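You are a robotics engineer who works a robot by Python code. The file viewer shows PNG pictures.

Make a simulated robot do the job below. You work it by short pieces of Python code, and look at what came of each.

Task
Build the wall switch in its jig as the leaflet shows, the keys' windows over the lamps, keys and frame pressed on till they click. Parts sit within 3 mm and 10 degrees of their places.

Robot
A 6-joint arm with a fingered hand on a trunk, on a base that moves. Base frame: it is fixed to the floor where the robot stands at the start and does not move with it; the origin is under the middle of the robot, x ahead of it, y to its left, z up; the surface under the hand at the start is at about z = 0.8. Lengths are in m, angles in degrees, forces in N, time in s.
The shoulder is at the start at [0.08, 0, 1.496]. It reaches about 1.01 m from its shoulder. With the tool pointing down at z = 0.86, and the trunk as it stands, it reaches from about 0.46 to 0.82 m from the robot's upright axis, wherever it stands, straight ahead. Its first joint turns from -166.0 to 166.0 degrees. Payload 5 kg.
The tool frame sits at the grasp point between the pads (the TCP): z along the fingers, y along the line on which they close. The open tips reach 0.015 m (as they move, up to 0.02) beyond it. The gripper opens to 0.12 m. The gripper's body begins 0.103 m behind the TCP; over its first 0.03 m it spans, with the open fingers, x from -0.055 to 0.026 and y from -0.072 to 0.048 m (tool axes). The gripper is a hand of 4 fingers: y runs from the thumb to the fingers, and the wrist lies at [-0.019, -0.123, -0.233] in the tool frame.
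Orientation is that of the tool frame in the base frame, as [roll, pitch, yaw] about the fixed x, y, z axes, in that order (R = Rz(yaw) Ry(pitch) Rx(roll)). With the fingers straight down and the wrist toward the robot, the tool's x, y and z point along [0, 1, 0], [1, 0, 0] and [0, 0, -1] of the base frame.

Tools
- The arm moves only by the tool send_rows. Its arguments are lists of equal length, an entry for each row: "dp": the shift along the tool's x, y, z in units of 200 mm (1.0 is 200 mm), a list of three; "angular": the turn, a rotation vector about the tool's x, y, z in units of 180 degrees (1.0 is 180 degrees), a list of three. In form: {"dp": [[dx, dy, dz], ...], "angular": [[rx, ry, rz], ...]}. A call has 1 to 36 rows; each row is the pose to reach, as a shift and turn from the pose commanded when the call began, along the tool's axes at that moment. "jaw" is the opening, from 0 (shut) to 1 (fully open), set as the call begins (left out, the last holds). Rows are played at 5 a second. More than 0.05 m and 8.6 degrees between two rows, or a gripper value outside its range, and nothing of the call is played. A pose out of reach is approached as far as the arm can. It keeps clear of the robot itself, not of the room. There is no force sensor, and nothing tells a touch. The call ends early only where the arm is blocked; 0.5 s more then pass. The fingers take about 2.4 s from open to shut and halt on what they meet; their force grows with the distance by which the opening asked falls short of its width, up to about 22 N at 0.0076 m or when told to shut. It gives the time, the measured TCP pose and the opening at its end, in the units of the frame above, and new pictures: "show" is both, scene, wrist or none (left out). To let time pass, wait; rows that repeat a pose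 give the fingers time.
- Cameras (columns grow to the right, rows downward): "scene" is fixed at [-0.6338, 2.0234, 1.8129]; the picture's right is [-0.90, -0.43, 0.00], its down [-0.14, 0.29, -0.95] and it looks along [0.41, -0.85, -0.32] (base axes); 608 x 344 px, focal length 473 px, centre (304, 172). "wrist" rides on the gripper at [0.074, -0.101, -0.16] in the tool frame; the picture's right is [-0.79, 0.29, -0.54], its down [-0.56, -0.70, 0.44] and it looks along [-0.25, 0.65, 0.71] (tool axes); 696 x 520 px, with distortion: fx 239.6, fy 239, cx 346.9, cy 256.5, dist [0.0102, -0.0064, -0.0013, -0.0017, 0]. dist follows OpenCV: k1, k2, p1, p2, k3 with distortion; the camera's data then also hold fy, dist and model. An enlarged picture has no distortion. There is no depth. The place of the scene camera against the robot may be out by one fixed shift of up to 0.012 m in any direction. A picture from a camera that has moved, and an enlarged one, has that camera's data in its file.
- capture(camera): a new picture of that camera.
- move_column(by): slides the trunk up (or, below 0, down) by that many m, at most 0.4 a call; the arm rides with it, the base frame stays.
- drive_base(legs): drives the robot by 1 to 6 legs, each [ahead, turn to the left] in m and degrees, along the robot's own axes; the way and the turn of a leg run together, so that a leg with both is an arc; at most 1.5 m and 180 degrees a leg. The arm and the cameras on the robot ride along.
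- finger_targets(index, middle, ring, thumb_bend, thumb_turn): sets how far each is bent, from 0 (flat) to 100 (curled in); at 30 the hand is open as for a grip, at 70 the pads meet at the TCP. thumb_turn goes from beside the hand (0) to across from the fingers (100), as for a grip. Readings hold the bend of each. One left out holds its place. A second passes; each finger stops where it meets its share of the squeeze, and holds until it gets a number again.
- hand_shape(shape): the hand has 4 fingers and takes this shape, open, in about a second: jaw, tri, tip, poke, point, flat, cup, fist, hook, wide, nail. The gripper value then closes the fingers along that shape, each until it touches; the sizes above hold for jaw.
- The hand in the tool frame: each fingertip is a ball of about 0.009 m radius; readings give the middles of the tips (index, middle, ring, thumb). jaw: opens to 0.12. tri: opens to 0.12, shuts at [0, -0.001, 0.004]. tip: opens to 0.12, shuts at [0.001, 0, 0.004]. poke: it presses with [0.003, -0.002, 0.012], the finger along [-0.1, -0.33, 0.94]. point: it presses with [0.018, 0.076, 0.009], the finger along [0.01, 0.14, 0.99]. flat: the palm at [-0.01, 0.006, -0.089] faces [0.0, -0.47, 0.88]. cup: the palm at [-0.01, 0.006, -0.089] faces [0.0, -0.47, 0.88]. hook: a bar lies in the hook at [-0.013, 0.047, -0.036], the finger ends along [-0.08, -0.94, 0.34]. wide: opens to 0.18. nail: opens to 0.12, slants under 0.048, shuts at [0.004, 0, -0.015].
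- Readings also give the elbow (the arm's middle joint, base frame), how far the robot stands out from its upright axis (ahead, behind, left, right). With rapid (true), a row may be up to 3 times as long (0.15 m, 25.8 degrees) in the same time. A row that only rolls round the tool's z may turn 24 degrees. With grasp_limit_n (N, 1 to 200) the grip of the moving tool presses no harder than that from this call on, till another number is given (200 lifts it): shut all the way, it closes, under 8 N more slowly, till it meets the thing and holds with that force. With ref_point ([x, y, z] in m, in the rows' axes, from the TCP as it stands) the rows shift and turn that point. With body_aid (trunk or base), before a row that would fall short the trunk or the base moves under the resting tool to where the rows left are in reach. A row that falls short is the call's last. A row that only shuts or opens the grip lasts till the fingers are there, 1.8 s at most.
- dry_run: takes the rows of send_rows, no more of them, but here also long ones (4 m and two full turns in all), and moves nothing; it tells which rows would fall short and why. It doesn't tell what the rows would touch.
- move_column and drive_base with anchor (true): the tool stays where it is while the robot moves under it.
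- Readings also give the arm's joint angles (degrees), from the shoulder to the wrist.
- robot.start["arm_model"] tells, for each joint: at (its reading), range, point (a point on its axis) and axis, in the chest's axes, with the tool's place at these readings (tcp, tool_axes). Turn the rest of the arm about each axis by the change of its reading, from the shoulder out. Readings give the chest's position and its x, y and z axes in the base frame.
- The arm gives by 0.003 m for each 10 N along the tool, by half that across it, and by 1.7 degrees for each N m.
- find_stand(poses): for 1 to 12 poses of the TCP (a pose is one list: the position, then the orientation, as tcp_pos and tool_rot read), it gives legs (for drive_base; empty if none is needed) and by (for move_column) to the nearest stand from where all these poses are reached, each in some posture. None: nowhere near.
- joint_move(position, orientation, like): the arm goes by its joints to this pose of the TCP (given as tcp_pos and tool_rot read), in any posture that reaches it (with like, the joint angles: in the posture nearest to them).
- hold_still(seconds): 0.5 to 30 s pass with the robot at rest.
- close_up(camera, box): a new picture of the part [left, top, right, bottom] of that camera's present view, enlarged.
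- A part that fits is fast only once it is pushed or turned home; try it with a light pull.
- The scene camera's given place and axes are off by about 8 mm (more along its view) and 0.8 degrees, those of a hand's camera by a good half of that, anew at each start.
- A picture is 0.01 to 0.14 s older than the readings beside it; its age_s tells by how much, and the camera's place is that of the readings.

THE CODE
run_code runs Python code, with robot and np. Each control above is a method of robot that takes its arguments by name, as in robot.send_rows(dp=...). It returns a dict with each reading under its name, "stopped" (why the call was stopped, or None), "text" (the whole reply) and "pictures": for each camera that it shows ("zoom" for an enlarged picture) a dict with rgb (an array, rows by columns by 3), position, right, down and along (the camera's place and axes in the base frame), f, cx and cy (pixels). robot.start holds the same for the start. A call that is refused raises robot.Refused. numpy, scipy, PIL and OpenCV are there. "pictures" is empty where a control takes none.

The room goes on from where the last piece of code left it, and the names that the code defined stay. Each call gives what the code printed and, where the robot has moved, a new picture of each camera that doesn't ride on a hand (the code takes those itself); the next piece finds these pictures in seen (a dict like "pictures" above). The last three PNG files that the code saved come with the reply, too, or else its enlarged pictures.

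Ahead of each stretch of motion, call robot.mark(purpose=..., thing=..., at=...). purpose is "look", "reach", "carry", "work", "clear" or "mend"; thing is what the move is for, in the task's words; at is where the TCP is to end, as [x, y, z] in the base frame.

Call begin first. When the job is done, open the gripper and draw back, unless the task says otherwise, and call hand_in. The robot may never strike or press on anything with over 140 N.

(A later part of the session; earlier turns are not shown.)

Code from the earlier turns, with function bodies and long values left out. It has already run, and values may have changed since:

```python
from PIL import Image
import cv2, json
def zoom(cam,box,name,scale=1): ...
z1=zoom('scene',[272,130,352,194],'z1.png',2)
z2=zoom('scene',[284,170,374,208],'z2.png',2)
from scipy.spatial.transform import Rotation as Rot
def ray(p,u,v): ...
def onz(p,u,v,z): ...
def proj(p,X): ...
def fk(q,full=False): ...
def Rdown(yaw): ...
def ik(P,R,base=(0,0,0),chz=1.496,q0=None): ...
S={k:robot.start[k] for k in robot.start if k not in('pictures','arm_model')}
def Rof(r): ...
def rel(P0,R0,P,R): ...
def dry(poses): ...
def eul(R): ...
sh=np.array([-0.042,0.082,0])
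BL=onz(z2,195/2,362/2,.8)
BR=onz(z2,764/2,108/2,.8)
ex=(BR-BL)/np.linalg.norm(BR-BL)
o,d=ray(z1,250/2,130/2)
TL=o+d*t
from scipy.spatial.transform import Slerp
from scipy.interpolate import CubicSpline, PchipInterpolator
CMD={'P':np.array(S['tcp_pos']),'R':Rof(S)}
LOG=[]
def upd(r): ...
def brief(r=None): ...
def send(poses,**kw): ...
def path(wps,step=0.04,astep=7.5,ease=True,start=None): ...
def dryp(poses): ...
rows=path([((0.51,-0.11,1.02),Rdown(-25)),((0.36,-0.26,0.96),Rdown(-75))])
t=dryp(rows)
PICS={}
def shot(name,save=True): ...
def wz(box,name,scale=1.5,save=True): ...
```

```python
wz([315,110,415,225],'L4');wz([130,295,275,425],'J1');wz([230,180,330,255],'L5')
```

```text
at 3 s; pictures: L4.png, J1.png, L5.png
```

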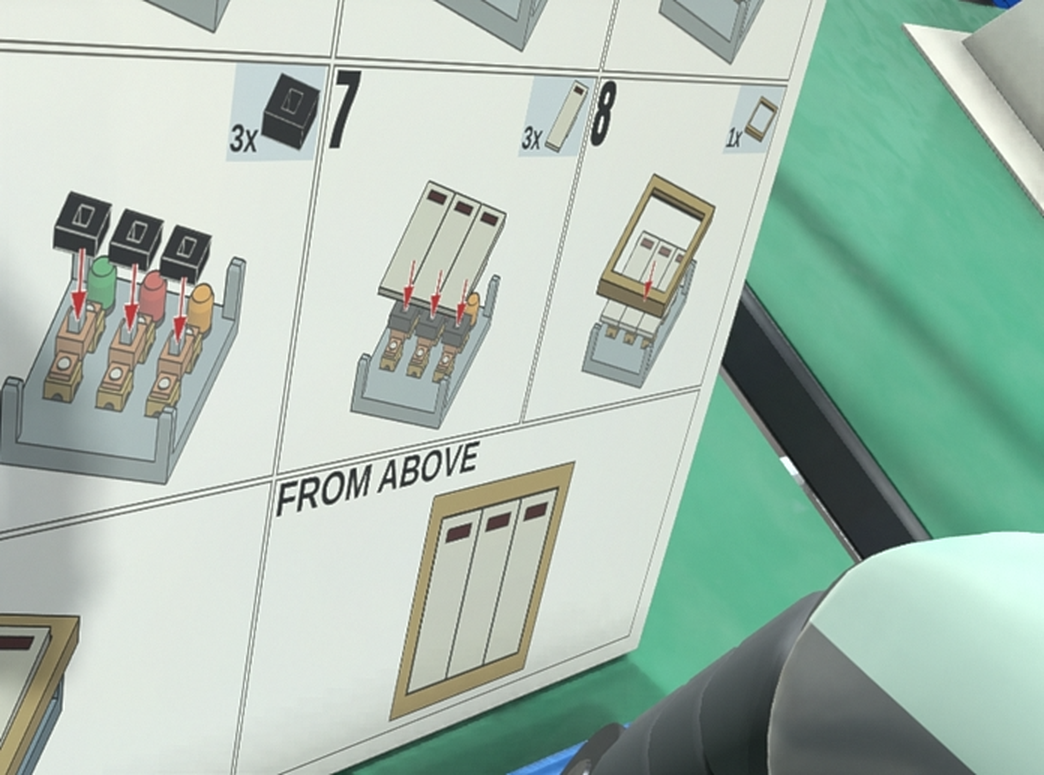

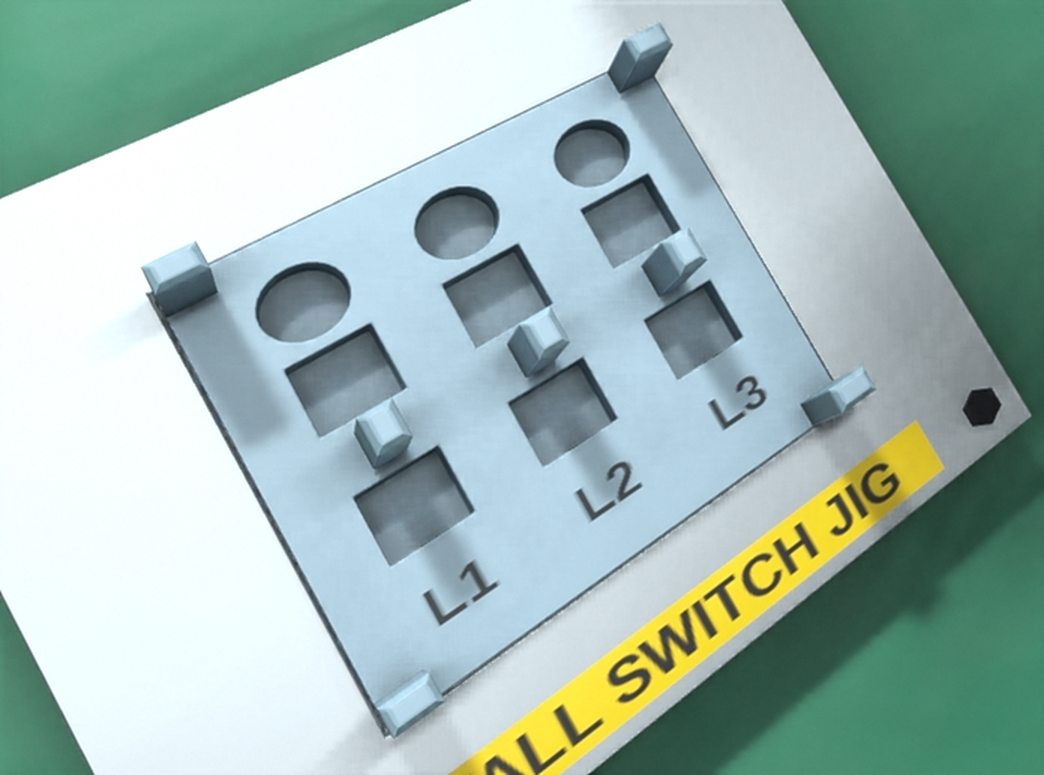

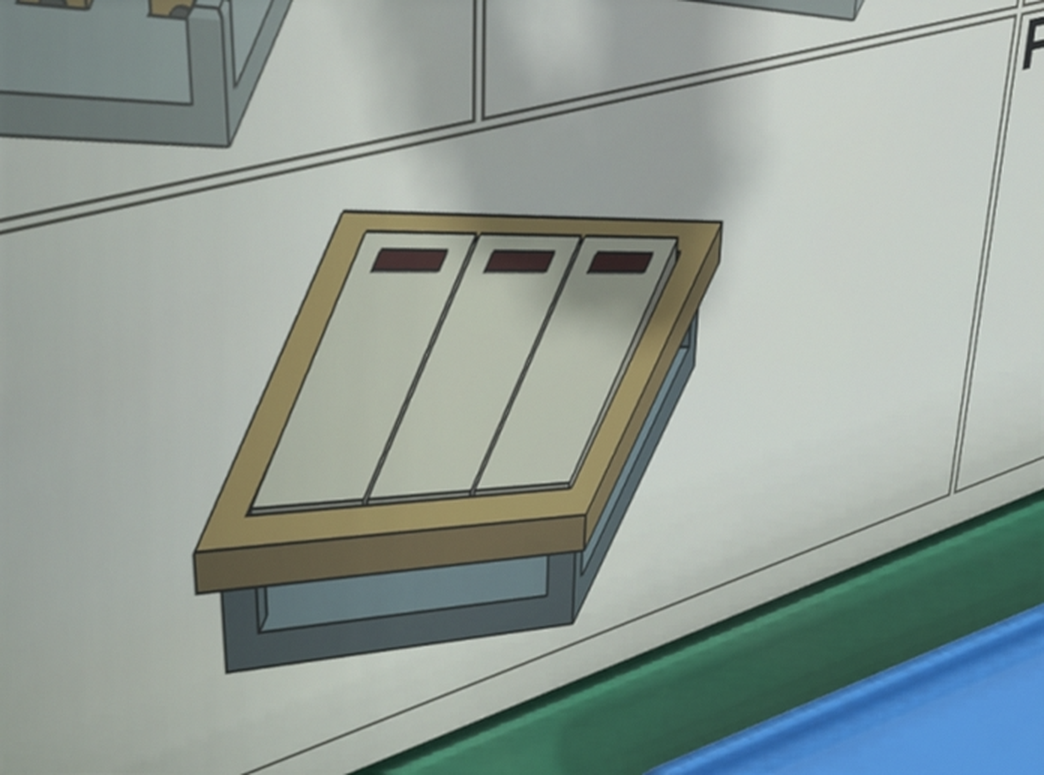

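```python
wz([135,335,251,422],'L_j1');wz([165,298,281,385],'L_j2');wz([20,205,136,292],'L_t')
wz([10,110,126,197],'L_b',save=False);wz([285,225,401,312],'L_k',save=False);wz([100,130,216,217],'L_f',save=False);wz([135,310,251,397],'L_j3',save=False)
wz([75,300,300,475],'L_jall',save=False)
```

```text
at 3 s; pictures: L_j1.png, L_j2.png, L_t.png
```

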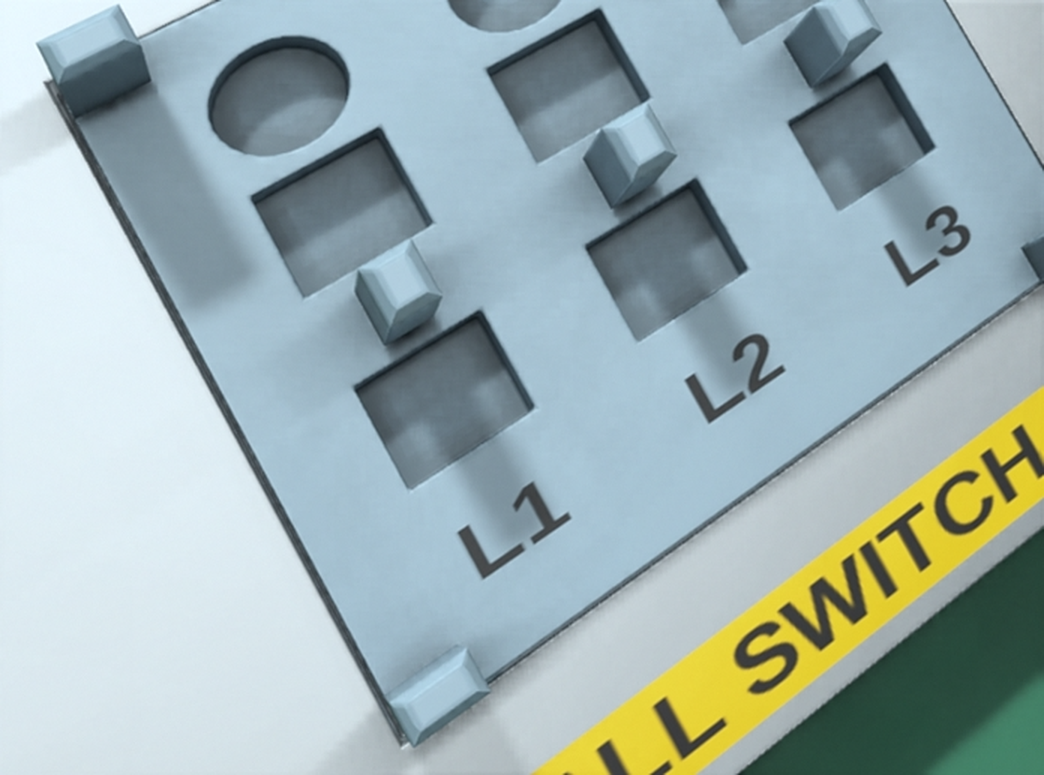

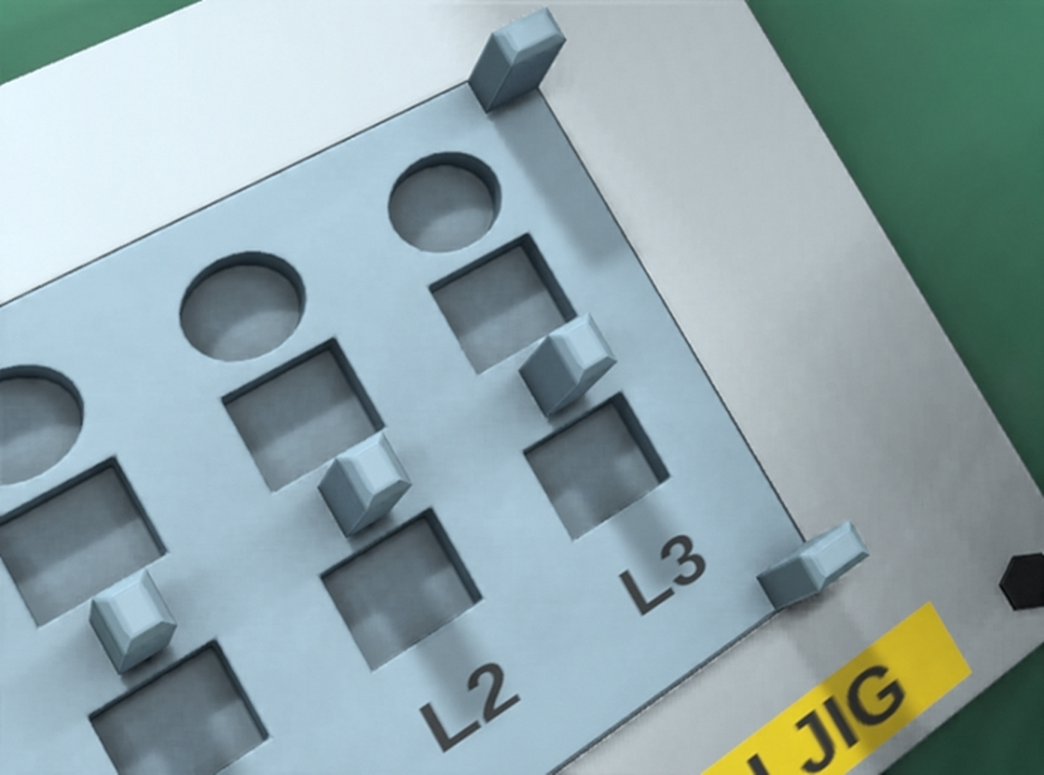

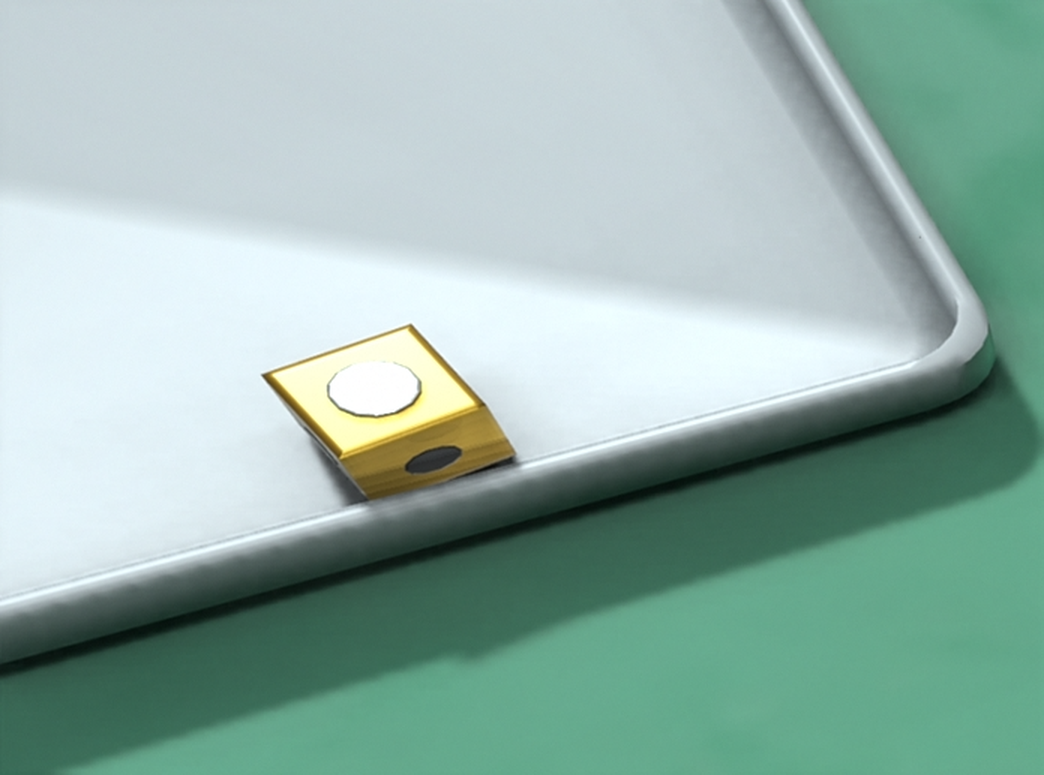

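```python
def showp(name,out=None):
    z=PICS[name];im=Image.fromarray(z['rgb']);s=z.get('scale',1)
    im.resize((int(im.width*s),int(im.height*s)),Image.LANCZOS).save((out or name)+'.png')
showp('s_d');showp('L_b');showp('L_k')
def px(name,u,v):
    z=PICS[name];s=z.get('scale',1); return (u+.5)/s-.5,(v+.5)/s-.5
def on(name,u,v,h): return onz(PICS[name],*px(name,u,v),h)
def tri(obs):
    A=np.zeros((3,3));b=np.zeros(3);L=[]
    for n,u,v in obs:
        o,d=ray(PICS[n],*px(n,u,v));M=np.eye(3)-np.outer(d,d);A+=M;b+=M@o;L.append((o,M))
    X=np.linalg.solve(A,b);return X,[round(1000*np.linalg.norm(M@(X-o)),2) for o,M in L]
for n,c in dict(L1b=[(251,197),(383,126),(434,223),(304,297)],L1f=[(353,387),(483,309),(535,409),(410,489)],L2f=[(585,246),(698,178),(748,270),(637,341)],L3f=[(789,123),(888,62),(936,148),(840,210)]).items():
    P=np.array([on('L_j1',u,v,.82) for u,v in c]);print(n,P.mean(0),np.linalg.norm(P-np.roll(P,1,0),axis=1)*1000)
for k in('s','L'):
    p=PICS[k];print(p['R'].T@(p['position']-p['tcp']),p['R'].T@p['right'],p['R'].T@p['along'])
```

```text
L1b [ 0.4324 -0.1708  0.82  ] [12.169  12.5771 12.23   12.4747]
L1f [ 0.4099 -0.1651  0.82  ] [12.3209 12.5801 12.3116 12.2253]
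L2f [ 0.4042 -0.1875  0.82  ] [12.2216 12.5152 12.2351 12.4179]
L3f [ 0.3984 -0.2101  0.82  ] [12.1558 12.5162 12.2554 12.23  ]
[ 0.0753 -0.102  -0.1615] [-0.7891  0.288  -0.5425] [-0.2511  0.6548  0.7129]
[ 0.0731 -0.1028 -0.1606] [-0.7893  0.2889 -0.5419] [-0.2515  0.6531  0.7144]
at 3 s; pictures: s_d.png, L_b.png, L_k.png
```

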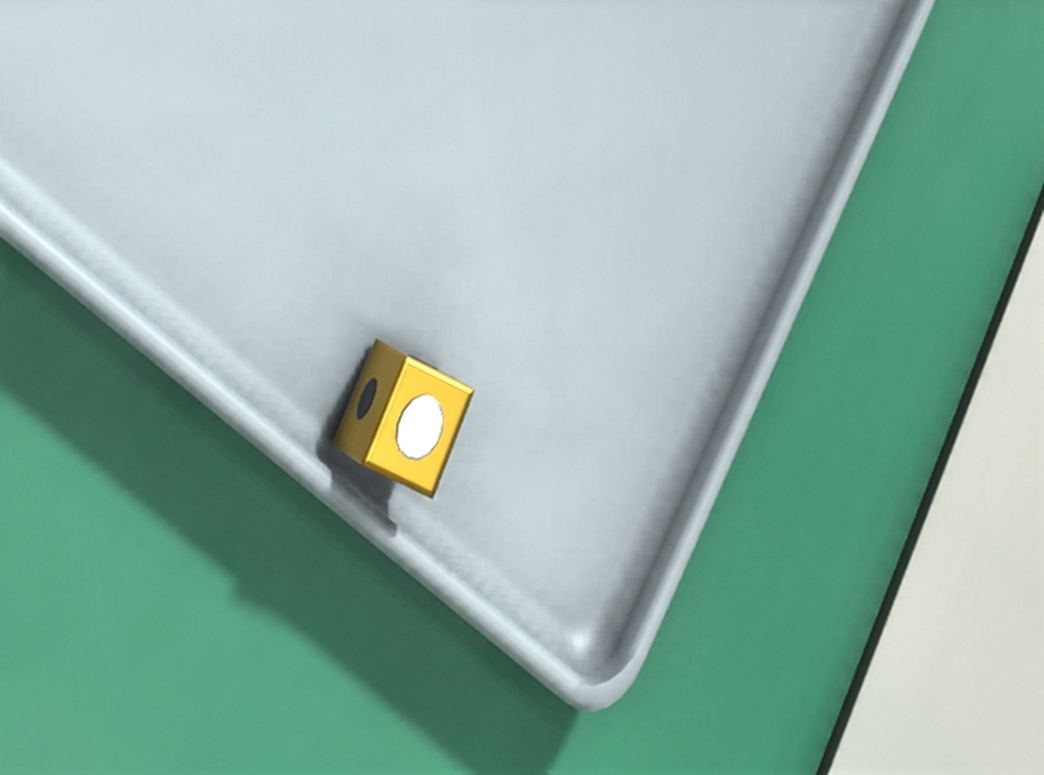

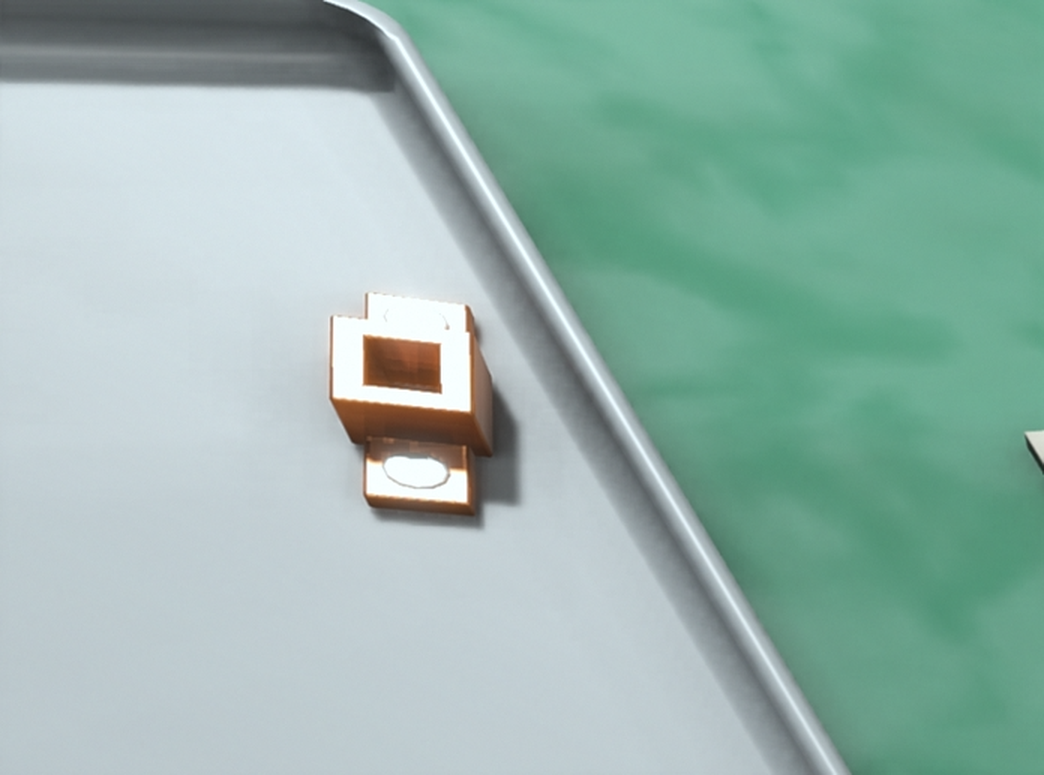

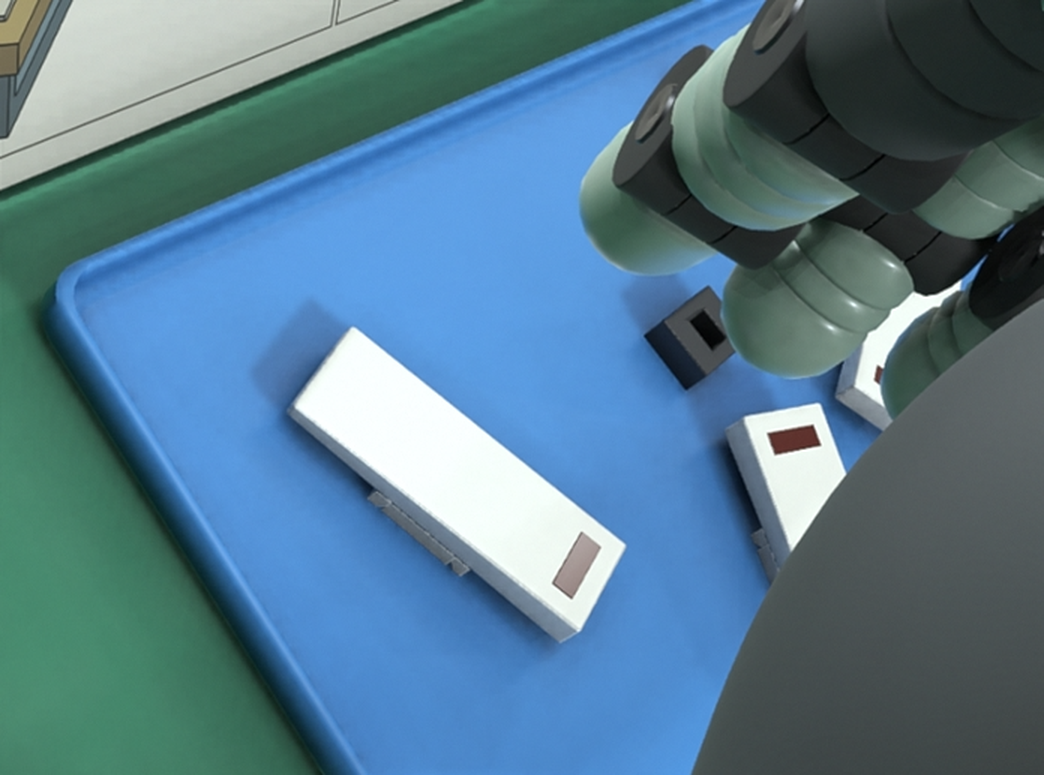

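```python
print(tri([('s_d',420,426),('L_t',374,388)]))
cs=[(408,355),(474,390),(433,497),(364,462)];cl=[(261,375),(411,324),(485,404),(341,459)]
for a,b in zip(cs,cl): print(tri([('s_d',*a),('L_t',*b)]))
h=tri([('s_d',420,426),('L_t',374,388)])[0][2]
for n,c in(('s_d',cs),('L_t',cl)):
    P=np.array([on(n,u,v,h) for u,v in c]);print(n,P.mean(0),np.linalg.norm(P-np.roll(P,1,0),axis=1)*1000)
def vheight(n,top,bot,h):
    T=on(n,*top,h);o,d=ray(PICS[n],*px(n,*bot))
    t=((T-o)[:2]@d[:2])/(d[:2]@d[:2]);B=o+t*d;return (h-B[2])*1000,(B-T)[:2]*1000
print(vheight('s_d',(408,355),(377,339),h),vheight('s_d',(364,462),(334,443),h),vheight('L_t',(485,404),(517,458),h))
print(robot.start['text'][:50])
for k in('s','L'):
    p=PICS[k];print(p['cmdR'].T@(p['position']-p['cmdP']),p['cmdR'].T@p['right'],p['cmdR'].T@p['along'])
print(S)
```

```text
(array([ 0.5882, -0.1767,  0.8009]), [np.float64(0.58), np.float64(0.58)])
(array([ 0.5947, -0.1711,  0.8006]), [np.float64(0.81), np.float64(0.81)])
(array([ 0.5939, -0.1832,  0.8006]), [np.float64(0.54), np.float64(0.54)])
(array([ 0.5818, -0.1825,  0.8005]), [np.float64(0.56), np.float64(0.56)])
(array([ 0.5826, -0.1705,  0.8001]), [np.float64(0.78), np.float64(0.78)])
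s_d [ 0.5886 -0.1773  0.8009] [12.0859 11.8645 12.0368 11.9881]
L_t [ 0.5875 -0.1762  0.8009] [12.34   12.3356 12.0936 12.2206]
(np.float64(12.827106403169196), array([-0.0696,  0.0057])) (np.float64(12.553419658239973), array([-0.0893,  0.0137])) (np.float64(13.888546564962411), array([0.0011, 0.0048]))
t: 0.0
tcp_pos: [0.7104, -0.078, 1.0232]
tool_rot:
[ 0.0753 -0.102  -0.1615] [-0.7891  0.288  -0.5425] [-0.2511  0.6548  0.7129]
[ 0.0735 -0.1009 -0.1606] [-0.7917  0.2884 -0.5386] [-0.2501  0.6515  0.7164]
{'stopped': None, 'text': "t: 3.1\ntcp_pos: [0.3612, -0.2612, 0.9596]\ntool_rot: [-179.9, -0.2, 14.9]\nfinger_gap: 0.1197\nshape: jaw\nbend: [30.0, 30.0, 30.0, 30.0, 97.0]\nfingertips: [[0.0077, 0.068, 0.0043], [-0.0137, 0.0687, 0.0053], [-0.0354, 0.0686, 0.0001], [-0.0004, -0.0691, 0.0019]]\njoint angles: [32.7, -12.9, 0.0, 127.0, -23.7, -85.4, 38.1]\nelbow: [0.0348, 0.0281, 1.0904]\njoints allow a turn about the tool's z of: [40.0, -110.0]\ntrunk travel left (down, up): [-0.775, 0.065]\nrobot x, y, heading: [0.0032, 0.0011, -0.1]\nstands out: [0.419, 0.296, 0.338, 0.356]\nchest position: [-0.0001, -0.0002, 1.4961]\nchest axes: [[1.0, 0.0, -0.0002], [0.0, 1.0, 0.0001], [0.0002, -0.0001, 1.0]]", 't': 3.1, 'tcp_pos': [0.3612, -0.2612, 0.9596], 'tool_rot': [-179.9, -0.2, 14.9], 'finger_gap': 0.1197, 'shape': 'jaw', 'bend': [30.0, 30.0, 30.0, 30.0, 97.0], 'fingertips': [[0.0077, 0.068, 0.0043], [-0.0137, 0.0687, 0.0053], [-0.0354, 0.0686, 0.0001], [-0.0004, -0.0691, 0.0019]], 'joint angles': [32.7, -12.9, 0.0, 127.0, -23.7, -85.4, 38.1], 'elbow': [0.0348, 0.0281, 1.0904], 'trunk travel left (down, up)': [-0.775, 0.065], 'robot x, y, heading': [0.0032, 0.0011, -0.1], 'stands out': [0.419, 0.296, 0.338, 0.356], 'chest position': [-0.0001, -0.0002, 1.4961], 'chest axes': [[1.0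, 0.0, -0.0002], [0.0, 1.0, 0.0001], [0.0002, -0.0001, 1.0]], "joints allow a turn about the tool's z of": [40.0, -110.0]}
at 3 s; pictures: none, as the robot has not moved
```

```python
def topview(names,cx,cy,h,size=(0.2,0.2),res=0.0002,yaw=0,out=None,grid=0.01,cam=None):
    # picture up = heading yaw, left = +90 deg from it
    W=int(size[0]/res);H=int(size[1]/res)
    f=np.array([np.cos(np.radians(yaw)),np.sin(np.radians(yaw)),0]);l=np.array([-f[1],f[0],0])
    jj,ii=np.meshgrid(np.arange(W),np.arange(H))
    X=np.array([cx,cy,h])+((H/2-ii)*res)[...,None]*f+((W/2-jj)*res)[...,None]*l
    img=np.zeros((H,W,3),np.uint8)
    for n in names:
        p=PICS[n] if cam is None else cam(n)
        uv=proj(p,X.reshape(-1,3)).reshape(H,W,2).astype(np.float32)
        im=cv2.remap(p['rgb'],uv[...,0],uv[...,1],cv2.INTER_CUBIC)
        m=(uv[...,0]>1)&(uv[...,0]<p['rgb'].shape[1]-2)&(uv[...,1]>1)&(uv[...,1]<p['rgb'].shape[0]-2)
        img[m]=im[m]
    if out: Image.fromarray(img).save(out)
    def back(u,v): return np.array([cx,cy,h])+(H/2-v)*res*f+(W/2-u)*res*l
    return img,back
_,bk=topview(['s','s_b','s_a','s_c','s_d'],0.69,-0.10,0.8007,(0.32,0.28),0.0003,out='tv.png')
_,bj=topview(['L_jall','L_j2','L_j1','L_j3'],0.412,-0.195,0.80,(0.12,0.12),0.00012,yaw=-14.2,out='tj.png')
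```

```text
at 3 s; pictures: tv.png, tj.png
```

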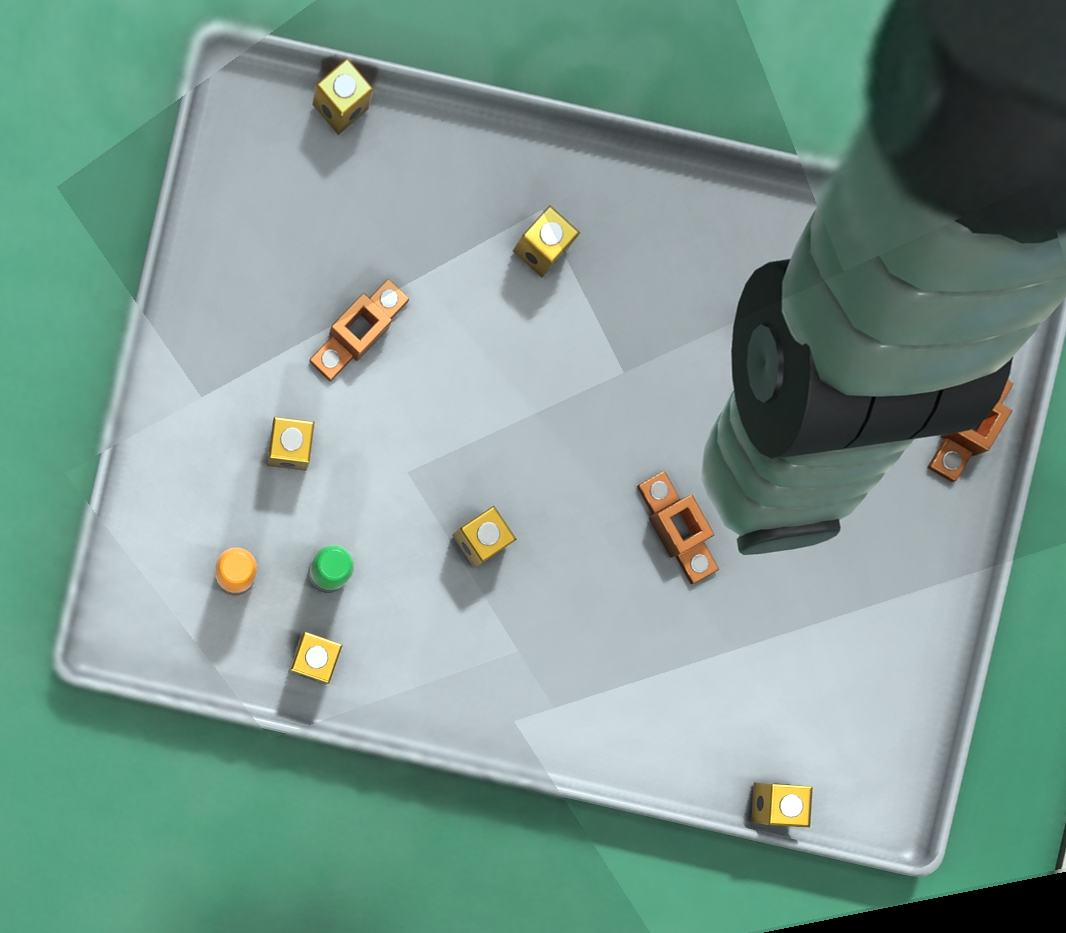

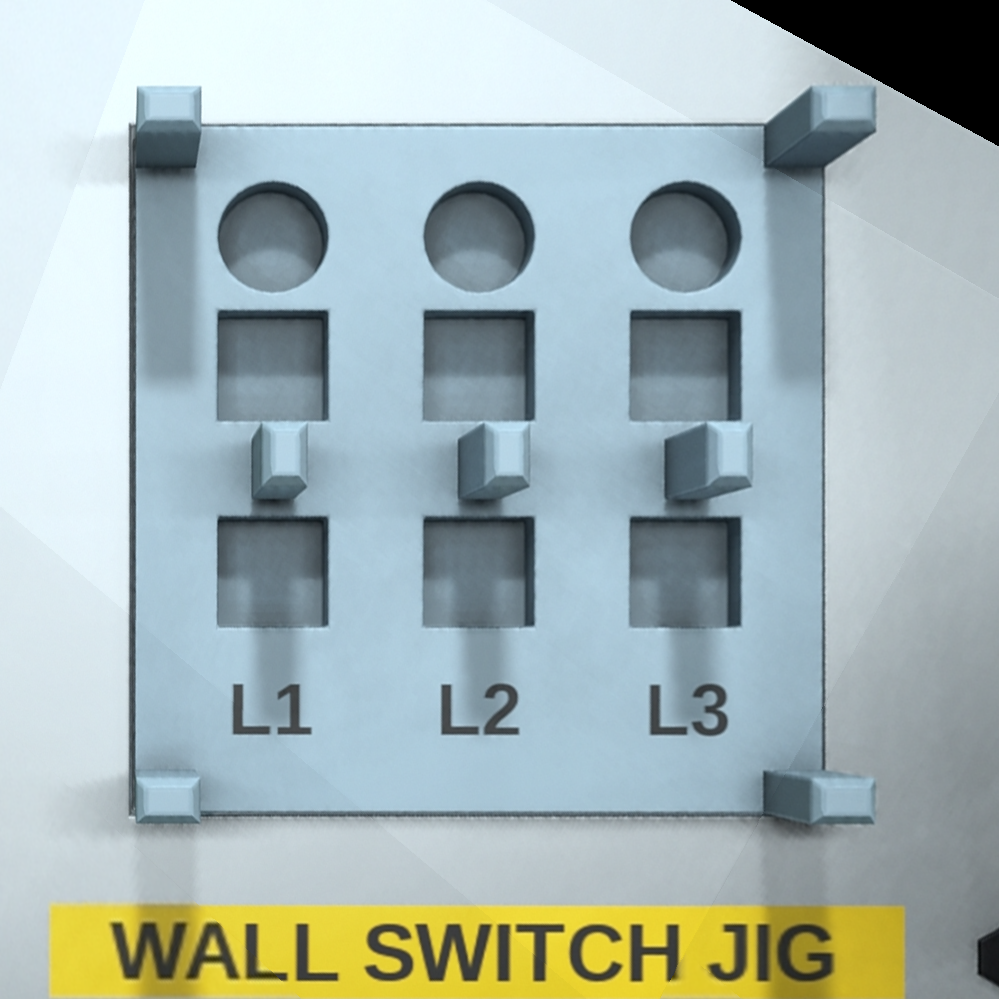

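```python
for n,(u,v) in dict(T1=(316,657),T2=(488,533),T3=(292,439),T4=(551,233),T5=(344,86),T6=(791,805),B1=(361,327),B2=(684,522),green=(332,566),orange=(236,568)).items(): print(n,bk(u,v))
for n,(u,v) in dict(L1b=(273,365.5),L2b=(479,365.5),L3b=(686,365.5),L1f=(273,571.5),L2f=(479,572),L3f=(686,572),L2lamp=(479.5,236)).items(): print(n,bj(u,v))
wz([280,340,396,427],'jaw_thumb',save=False);wz([320,205,436,292],'jaw_idx',save=False)
robot.mark(purpose='reach',thing='first terminal',at=[0.67,-0.087,0.81])
r=robot.hand_shape(shape='nail');upd(r);print(r['text'])
shot('L_nail')
zoom('scene',[290,115,380,175],'sc.png',2);
```

```text
T1 [ 0.6328 -0.0349  0.8007]
T2 [ 0.67   -0.0865  0.8007]
T3 [ 0.6982 -0.0277  0.8007]
T4 [ 0.76   -0.1054  0.8007]
T5 [ 0.8041 -0.0433  0.8007]
T6 [ 0.5884 -0.1774  0.8007]
B1 [ 0.7318 -0.0484  0.8007]
B2 [ 0.6733 -0.1453  0.8007]
green [ 0.6601 -0.0397  0.8007]
orange [ 0.6595 -0.0109  0.8007]
L1b [ 0.4343 -0.1726  0.8   ]
L2b [ 0.4282 -0.1966  0.8   ]
L3b [ 0.4221 -0.2206  0.8   ]
L1f [ 0.4103 -0.1665  0.8   ]
L2f [ 0.4042 -0.1905  0.8   ]
L3f [ 0.3981 -0.2146  0.8   ]
L2lamp [ 0.4432 -0.2004  0.8   ]
t: 4.0
tcp_pos: [0.3613, -0.2609, 0.9599]
tool_rot: [179.9, -0.2, 15.1]
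finger_gap: 0.1158
shape: nail
bend: [32.0, 90.0, 94.0, 30.0, 97.0]
fingertips: [[-0.0004, 0.0638, 0.0047], [-0.0123, -0.0039, -0.0506], [-0.033, -0.008, -0.0628], [0.0001, -0.0694, 0.0017]]
joint angles: [32.6, -13.0, 0.0, 127.0, -23.9, -85.1, 38.2]
elbow: [0.0348, 0.0281, 1.0904]
trunk travel left (down, up): [-0.775, 0.065]
robot x, y, heading: [0.0032, 0.0011, -0.1]
stands out: [0.418, 0.296, 0.338, 0.338]
chest position: [-0.0003, 0.0, 1.4961]
chest axes: [[1.0, 0.0, 0.0], [0.0, 1.0, 0.0], [0.0, 0.0, 1.0]]
at 4 s; pictures: scene, L_nail.png, sc.png
```

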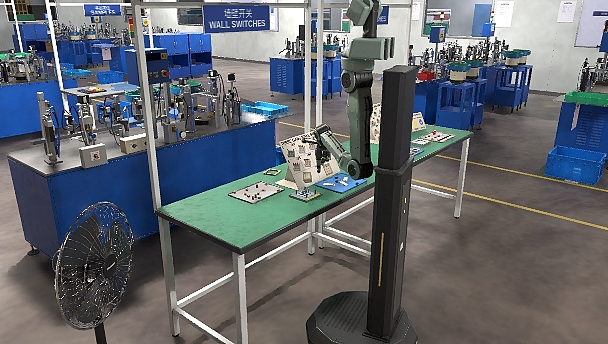

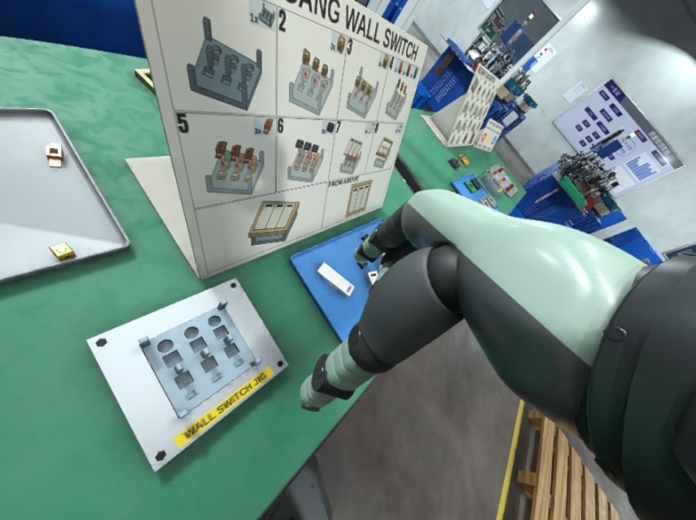

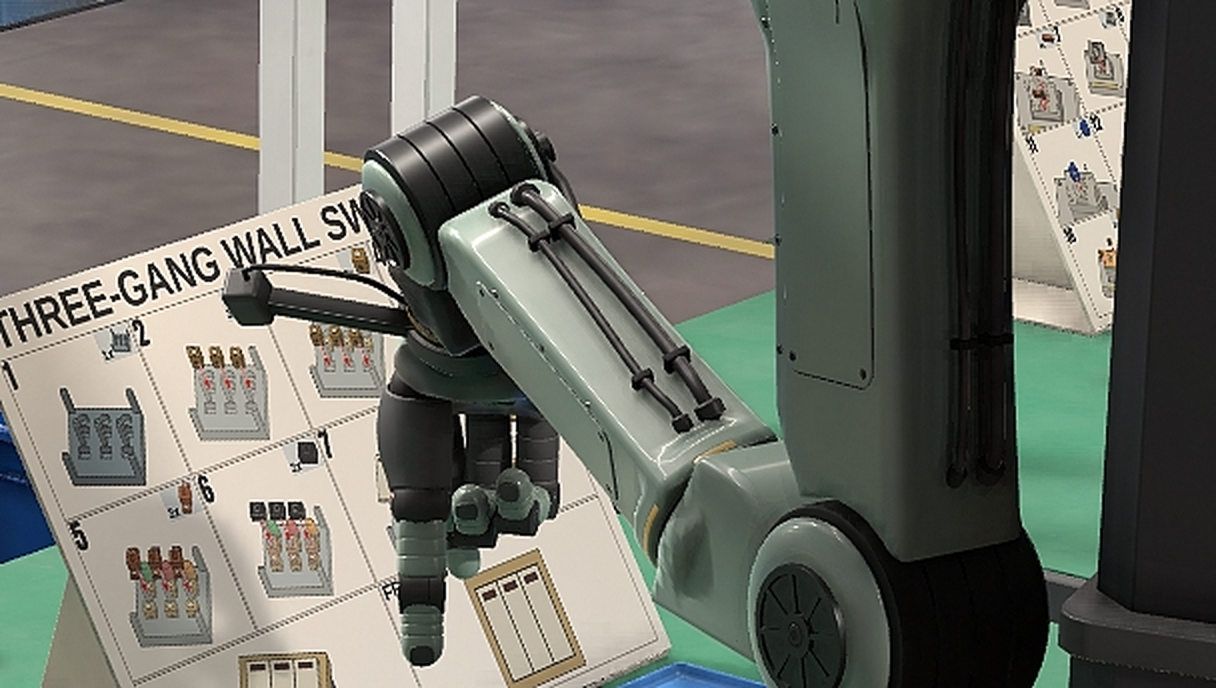

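```python
T={'T1':((0.6328,-0.0349),-18),'T1b':((0.6328,-0.0349),-108),'T2':((0.67,-0.0865),-57),'T3':((0.6982,-0.0277),-92),'T3b':((0.6982,-0.0277),-2),'T4':((0.76,-0.1054),-45),'T5':((0.8041,-0.0433),-50),'T5b':((0.8041,-0.0433),40),'T6':((0.5884,-0.1774),-93),
'B1':((0.7318,-0.0484),45),'B1b':((0.7318,-0.0484),-135),'B2':((0.6733,-0.1453),-62),'B3':((0.705,-0.235),-118),'B3b':((0.705,-0.235),62)}
for chz in(1.496,1.44,1.40,1.36,1.32):
    print(chz)
    s=''
    for n,(xy,yaw) in T.items():
        q,e,el=ik((*xy,0.79),Rdown(yaw),chz=chz);s+=f' {n}:q4={q[3]:.0f},q6={q[5]:.0f},e={e:.0f};'
    print(s)
    for z in(.80,.84,.88):
        q,e,el=ik((.40,-.166,z),Rdown(-104),chz=chz);print('   jig',z,np.round(q),round(e),el.round(2))
    q,e,el=ik((.415,-.166,.84),Rdown(-14),chz=chz);print('   jig-14',np.round(q),round(e),el.round(2))
```

```text
1.496
 T1:q4=75,q6=-48,e=0; T1b:q4=23,q6=-83,e=0; T2:q4=57,q6=-62,e=0; T3:q4=12,q6=-69,e=17; T3b:q4=60,q6=-42,e=0; T4:q4=21,q6=-40,e=0; T5:q4=12,q6=-41,e=34; T5b:q4=12,q6=-39,e=50; T6:q4=60,q6=-79,e=0; B1:q4=12,q6=-46,e=9; B1b:q4=12,q6=-81,e=89; B2:q4=53,q6=-60,e=0; B3:q4=12,q6=-70,e=59; B3b:q4=12,q6=-61,e=63;
   jig 0.8 [  7.  -6.   0.  93. -37. -92.  97.] 0 [0.08 0.   1.09]
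   jig 0.84 [  7.  -7.   0. 101. -37. -97.  93.] 0 [0.07 0.   1.09]
   jig 0.88 [   7.   -6.    0.  107.  -38. -103.   89.] 0 [0.07 0.   1.09]
   jig-14 [ 36. -17.   0. 109.  15. -59. -26.] 0 [0.02 0.05 1.09]
1.44
 T1:q4=86,q6=-58,e=0; T1b:q4=48,q6=-98,e=0; T2:q4=70,q6=-70,e=0; T3:q4=32,q6=-83,e=0; T3b:q4=73,q6=-53,e=0; T4:q4=48,q6=-55,e=0; T5:q4=12,q6=-46,e=5; T5b:q4=12,q6=-44,e=23; T6:q4=72,q6=-88,e=0; B1:q4=40,q6=-61,e=0; B1b:q4=12,q6=-87,e=66; B2:q4=67,q6=-69,e=0; B3:q4=12,q6=-76,e=34; B3b:q4=12,q6=-67,e=38;
   jig 0.8 [  7.  -7.   0. 103. -37. -99.  91.] 0 [0.07 0.   1.03]
   jig 0.84 [   7.   -6.    0.  110.  -38. -105.   87.] 0 [0.07 0.   1.03]
   jig 0.88 [   7.   -5.    0.  116.  -40. -110.   83.] 0 [ 0.08 -0.    1.03]
   jig-14 [ 36. -16.   0. 119.  14. -68. -24.] 0 [0.02 0.05 1.04]
1.4
 T1:q4=93,q6=-65,e=0; T1b:q4=58,q6=-105,e=0; T2:q4=78,q6=-76,e=0; T3:q4=46,q6=-91,e=0; T3b:q4=80,q6=-60,e=0; T4:q4=58,q6=-62,e=0; T5:q4=35,q6=-59,e=0; T5b:q4=12,q6=-48,e=5; T6:q4=80,q6=-93,e=0; B1:q4=52,q6=-69,e=0; B1b:q4=12,q6=-91,e=51; B2:q4=74,q6=-75,e=0; B3:q4=12,q6=-80,e=18; B3b:q4=12,q6=-71,e=22;
   jig 0.8 [   7.   -6.    0.  110.  -38. -105.   87.] 0 [0.07 0.   0.99]
   jig 0.84 [   7.   -5.    0.  116.  -40. -110.   83.] 0 [ 0.08 -0.    0.99]
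   jig 0.88 [   7.   -4.    0.  121.  -41. -115.   78.] 2 [ 0.09 -0.    0.99]
   jig-14 [ 36. -16.   0. 125.  14. -75. -22.] 0 [0.02 0.04 1.  ]
1.36
 T1:q4=99,q6=-71,e=0; T1b:q4=66,q6=-111,e=0; T2:q4=84,q6=-82,e=0; T3:q4=56,q6=-98,e=0; T3b:q4=86,q6=-66,e=0; T4:q4=65,q6=-68,e=0; T5:q4=47,q6=-67,e=0; T5b:q4=33,q6=-60,e=0; T6:q4=86,q6=-99,e=0; B1:q4=60,q6=-75,e=0; B1b:q4=12,q6=-95,e=38; B2:q4=81,q6=-81,e=0; B3:q4=12,q6=-84,e=3; B3b:q4=12,q6=-75,e=8;
   jig 0.8 [   7.   -5.    0.  116.  -40. -110.   83.] 0 [ 0.08 -0.    0.95]
   jig 0.84 [   7.   -4.    0.  121.  -41. -115.   78.] 2 [ 0.09 -0.    0.95]
   jig 0.88 [   8.   -4.    0.  126.  -42. -115.   74.] 23 [ 0.09 -0.    0.95]
   jig-14 [ 36. -14.   0. 130.  13. -82. -20.] 0 [0.03 0.04 0.96]
1.32
 T1:q4=104,q6=-78,e=0; T1b:q4=72,q6=-115,e=4; T2:q4=89,q6=-87,e=0; T3:q4=63,q6=-103,e=0; T3b:q4=92,q6=-73,e=0; T4:q4=72,q6=-74,e=0; T5:q4=55,q6=-73,e=0; T5b:q4=45,q6=-68,e=0; T6:q4=91,q6=-104,e=0; B1:q4=67,q6=-81,e=0; B1b:q4=12,q6=-99,e=26; B2:q4=86,q6=-86,e=0; B3:q4=33,q6=-96,e=0; B3b:q4=27,q6=-85,e=0;
   jig 0.8 [   7.   -4.    0.  121.  -41. -115.   78.] 2 [ 0.09 -0.    0.91]
   jig 0.84 [   8.   -4.    0.  126.  -42. -115.   74.] 23 [ 0.09 -0.    0.91]
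   jig 0.88 [   9.   -4.    0.  131.  -44. -115.   69.] 44 [ 0.09 -0.    0.91]
   jig-14 [ 36. -11.   0. 135.  13. -89. -18.] 0 [0.05 0.02 0.91]
at 4 s; pictures: none, as the robot has not moved
```

```python
robot.mark(purpose='reach',thing='first terminal',at=[0.67,-0.087,0.81])
rows=path([((0.51,-0.15,0.955),Rdown(-66)),((0.67,-0.0865,0.935),Rdown(-57))])
t=dryp(rows);print(len(rows),t)
assert t.startswith('every')
r=send(rows,jaw=0.2);brief();print(r['fingertips'],r['bend'])
p=shot('A')
print(p['cmdR'].T@(p['position']-p['cmdP']),p['R'].T@(p['position']-p['tcp']))
wz([300,255,416,342],'A_f')
```

```text
9 every row is in reach
fingertips at the last pose, as now bent (base frame): [[0.705, -0.14, 0.931], [0.658, -0.089, 0.986], [0.638, -0.097, 0.999], [0.632, -0.027, 0.934]]
t 6.3 pos [0.6674, -0.0847, 0.939] rot [-179.8, 0.0, 33.0] gap 0.0247 stopped None cmd [ 0.67   -0.0865  0.935 ]
[[0.004, 0.0191, -0.015], [-0.0122, -0.0052, -0.057], [-0.033, -0.0084, -0.0662], [0.0029, -0.0227, -0.0173]] [73.0, 94.0, 96.0, 48.0, 100.0]
[ 0.0732 -0.1027 -0.1641] [ 0.0744 -0.1003 -0.1598]
at 6 s; pictures: scene, A.png, A_f.png
```

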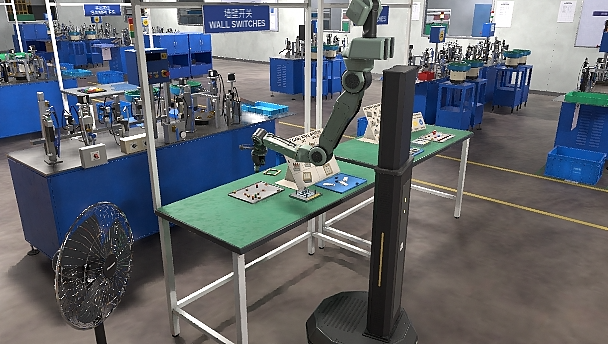

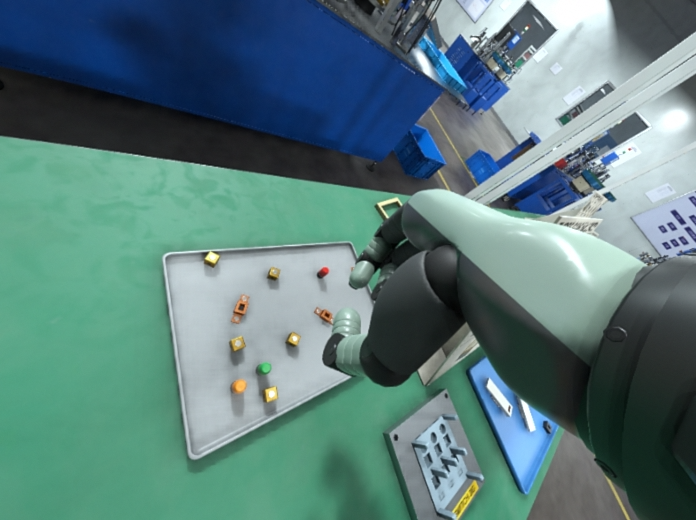

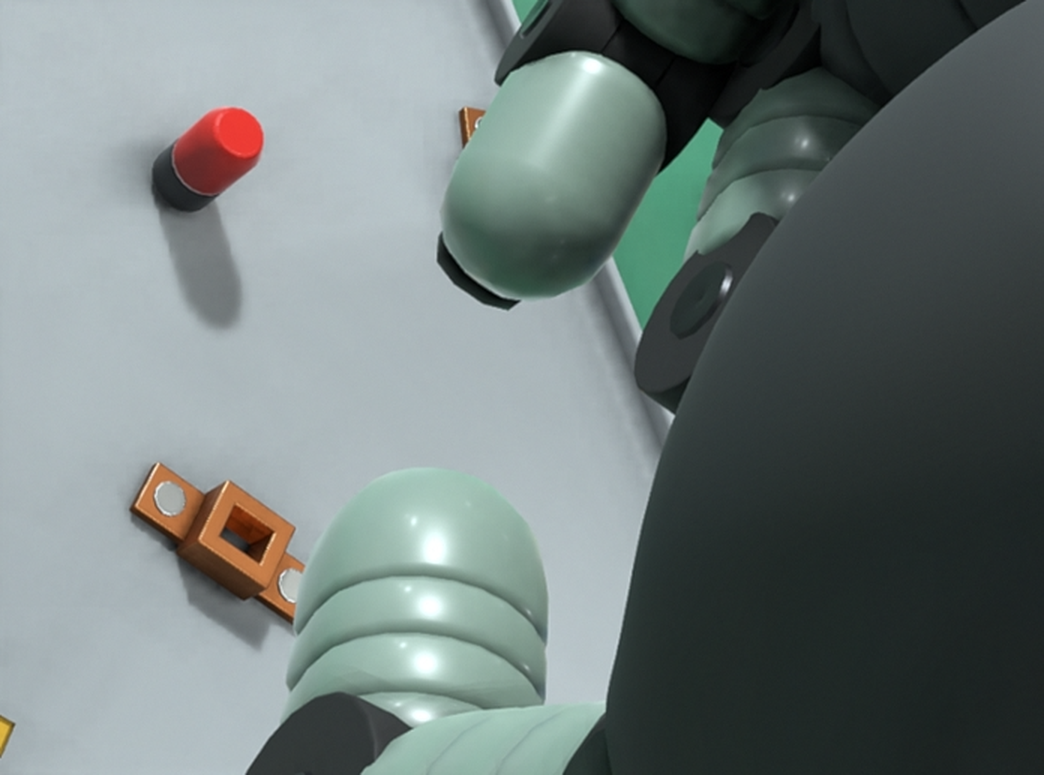

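```python
p=shot('A2',False);print(p['position'],PICS['A']['position'])
for nm,bx in dict(A_a=[205,325,321,412],A_b=[190,240,306,327],A_c=[250,255,366,342],A_j=[385,405,501,492],A_j2=[385,433,501,520],A_k=[460,365,576,452],A_fr=[340,160,456,247]).items(): wz(bx,nm,save=False)
z=wz([310,245,430,385],'A_f2',save=False)
def toolcam(p):
    R=p['R'];q=dict(p);q['position']=R.T@(p['position']-p['tcp'])
    for k in('right','down','along'): q[k]=R.T@p[k]
    return q
def circ3(c,r,p,n=60):
    d=c-p['position'];d/=np.linalg.norm(d);a=np.cross(d,[0.3,0.2,1]);a/=np.linalg.norm(a);b=np.cross(d,a)
    t=np.linspace(0,2*np.pi,n);return c+r*(np.cos(t)[:,None]*a+np.sin(t)[:,None]*b)
def draw(p,lines,out,scale=1.5,cam=None,crop=None):
    im=cv2.resize(p['rgb'],None,fx=scale,fy=scale,interpolation=cv2.INTER_CUBIC).copy()
    for L,col in lines:
        uv=(proj(cam or p,np.array(L,float))+.5)*scale-.5
        cv2.polylines(im,[np.round(uv*16).astype(np.int32)],False,col,1,cv2.LINE_AA,4)
    if crop is not None: im=im[crop[1]:crop[3],crop[0]:crop[2]]
    Image.fromarray(im).save(out)
tc=toolcam(z);ft=np.array(S['fingertips'])
L=[(circ3(ft[0],.009,tc),(255,0,0)),(circ3(ft[3],.009,tc),(255,0,0))]
for th,col in((30,(255,255,0)),(45,(0,255,0)),(60,(0,255,255)),(75,(255,0,255))):
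    for c,s in((ft[0],1),(ft[3],-1)): L.append(([c,c+0.025*np.array([0,s*np.sin(np.radians(th)),-np.cos(np.radians(th))])],col))
draw(z,L,'o.png',cam=tc)
zoom('scene',[235,125,295,180],'sc.png',2);showp('A_a')
```

```text
[0.6755 0.0395 1.0991] [0.6755 0.0395 1.0991]
at 6 s; pictures: o.png, sc.png, A_a.png
```

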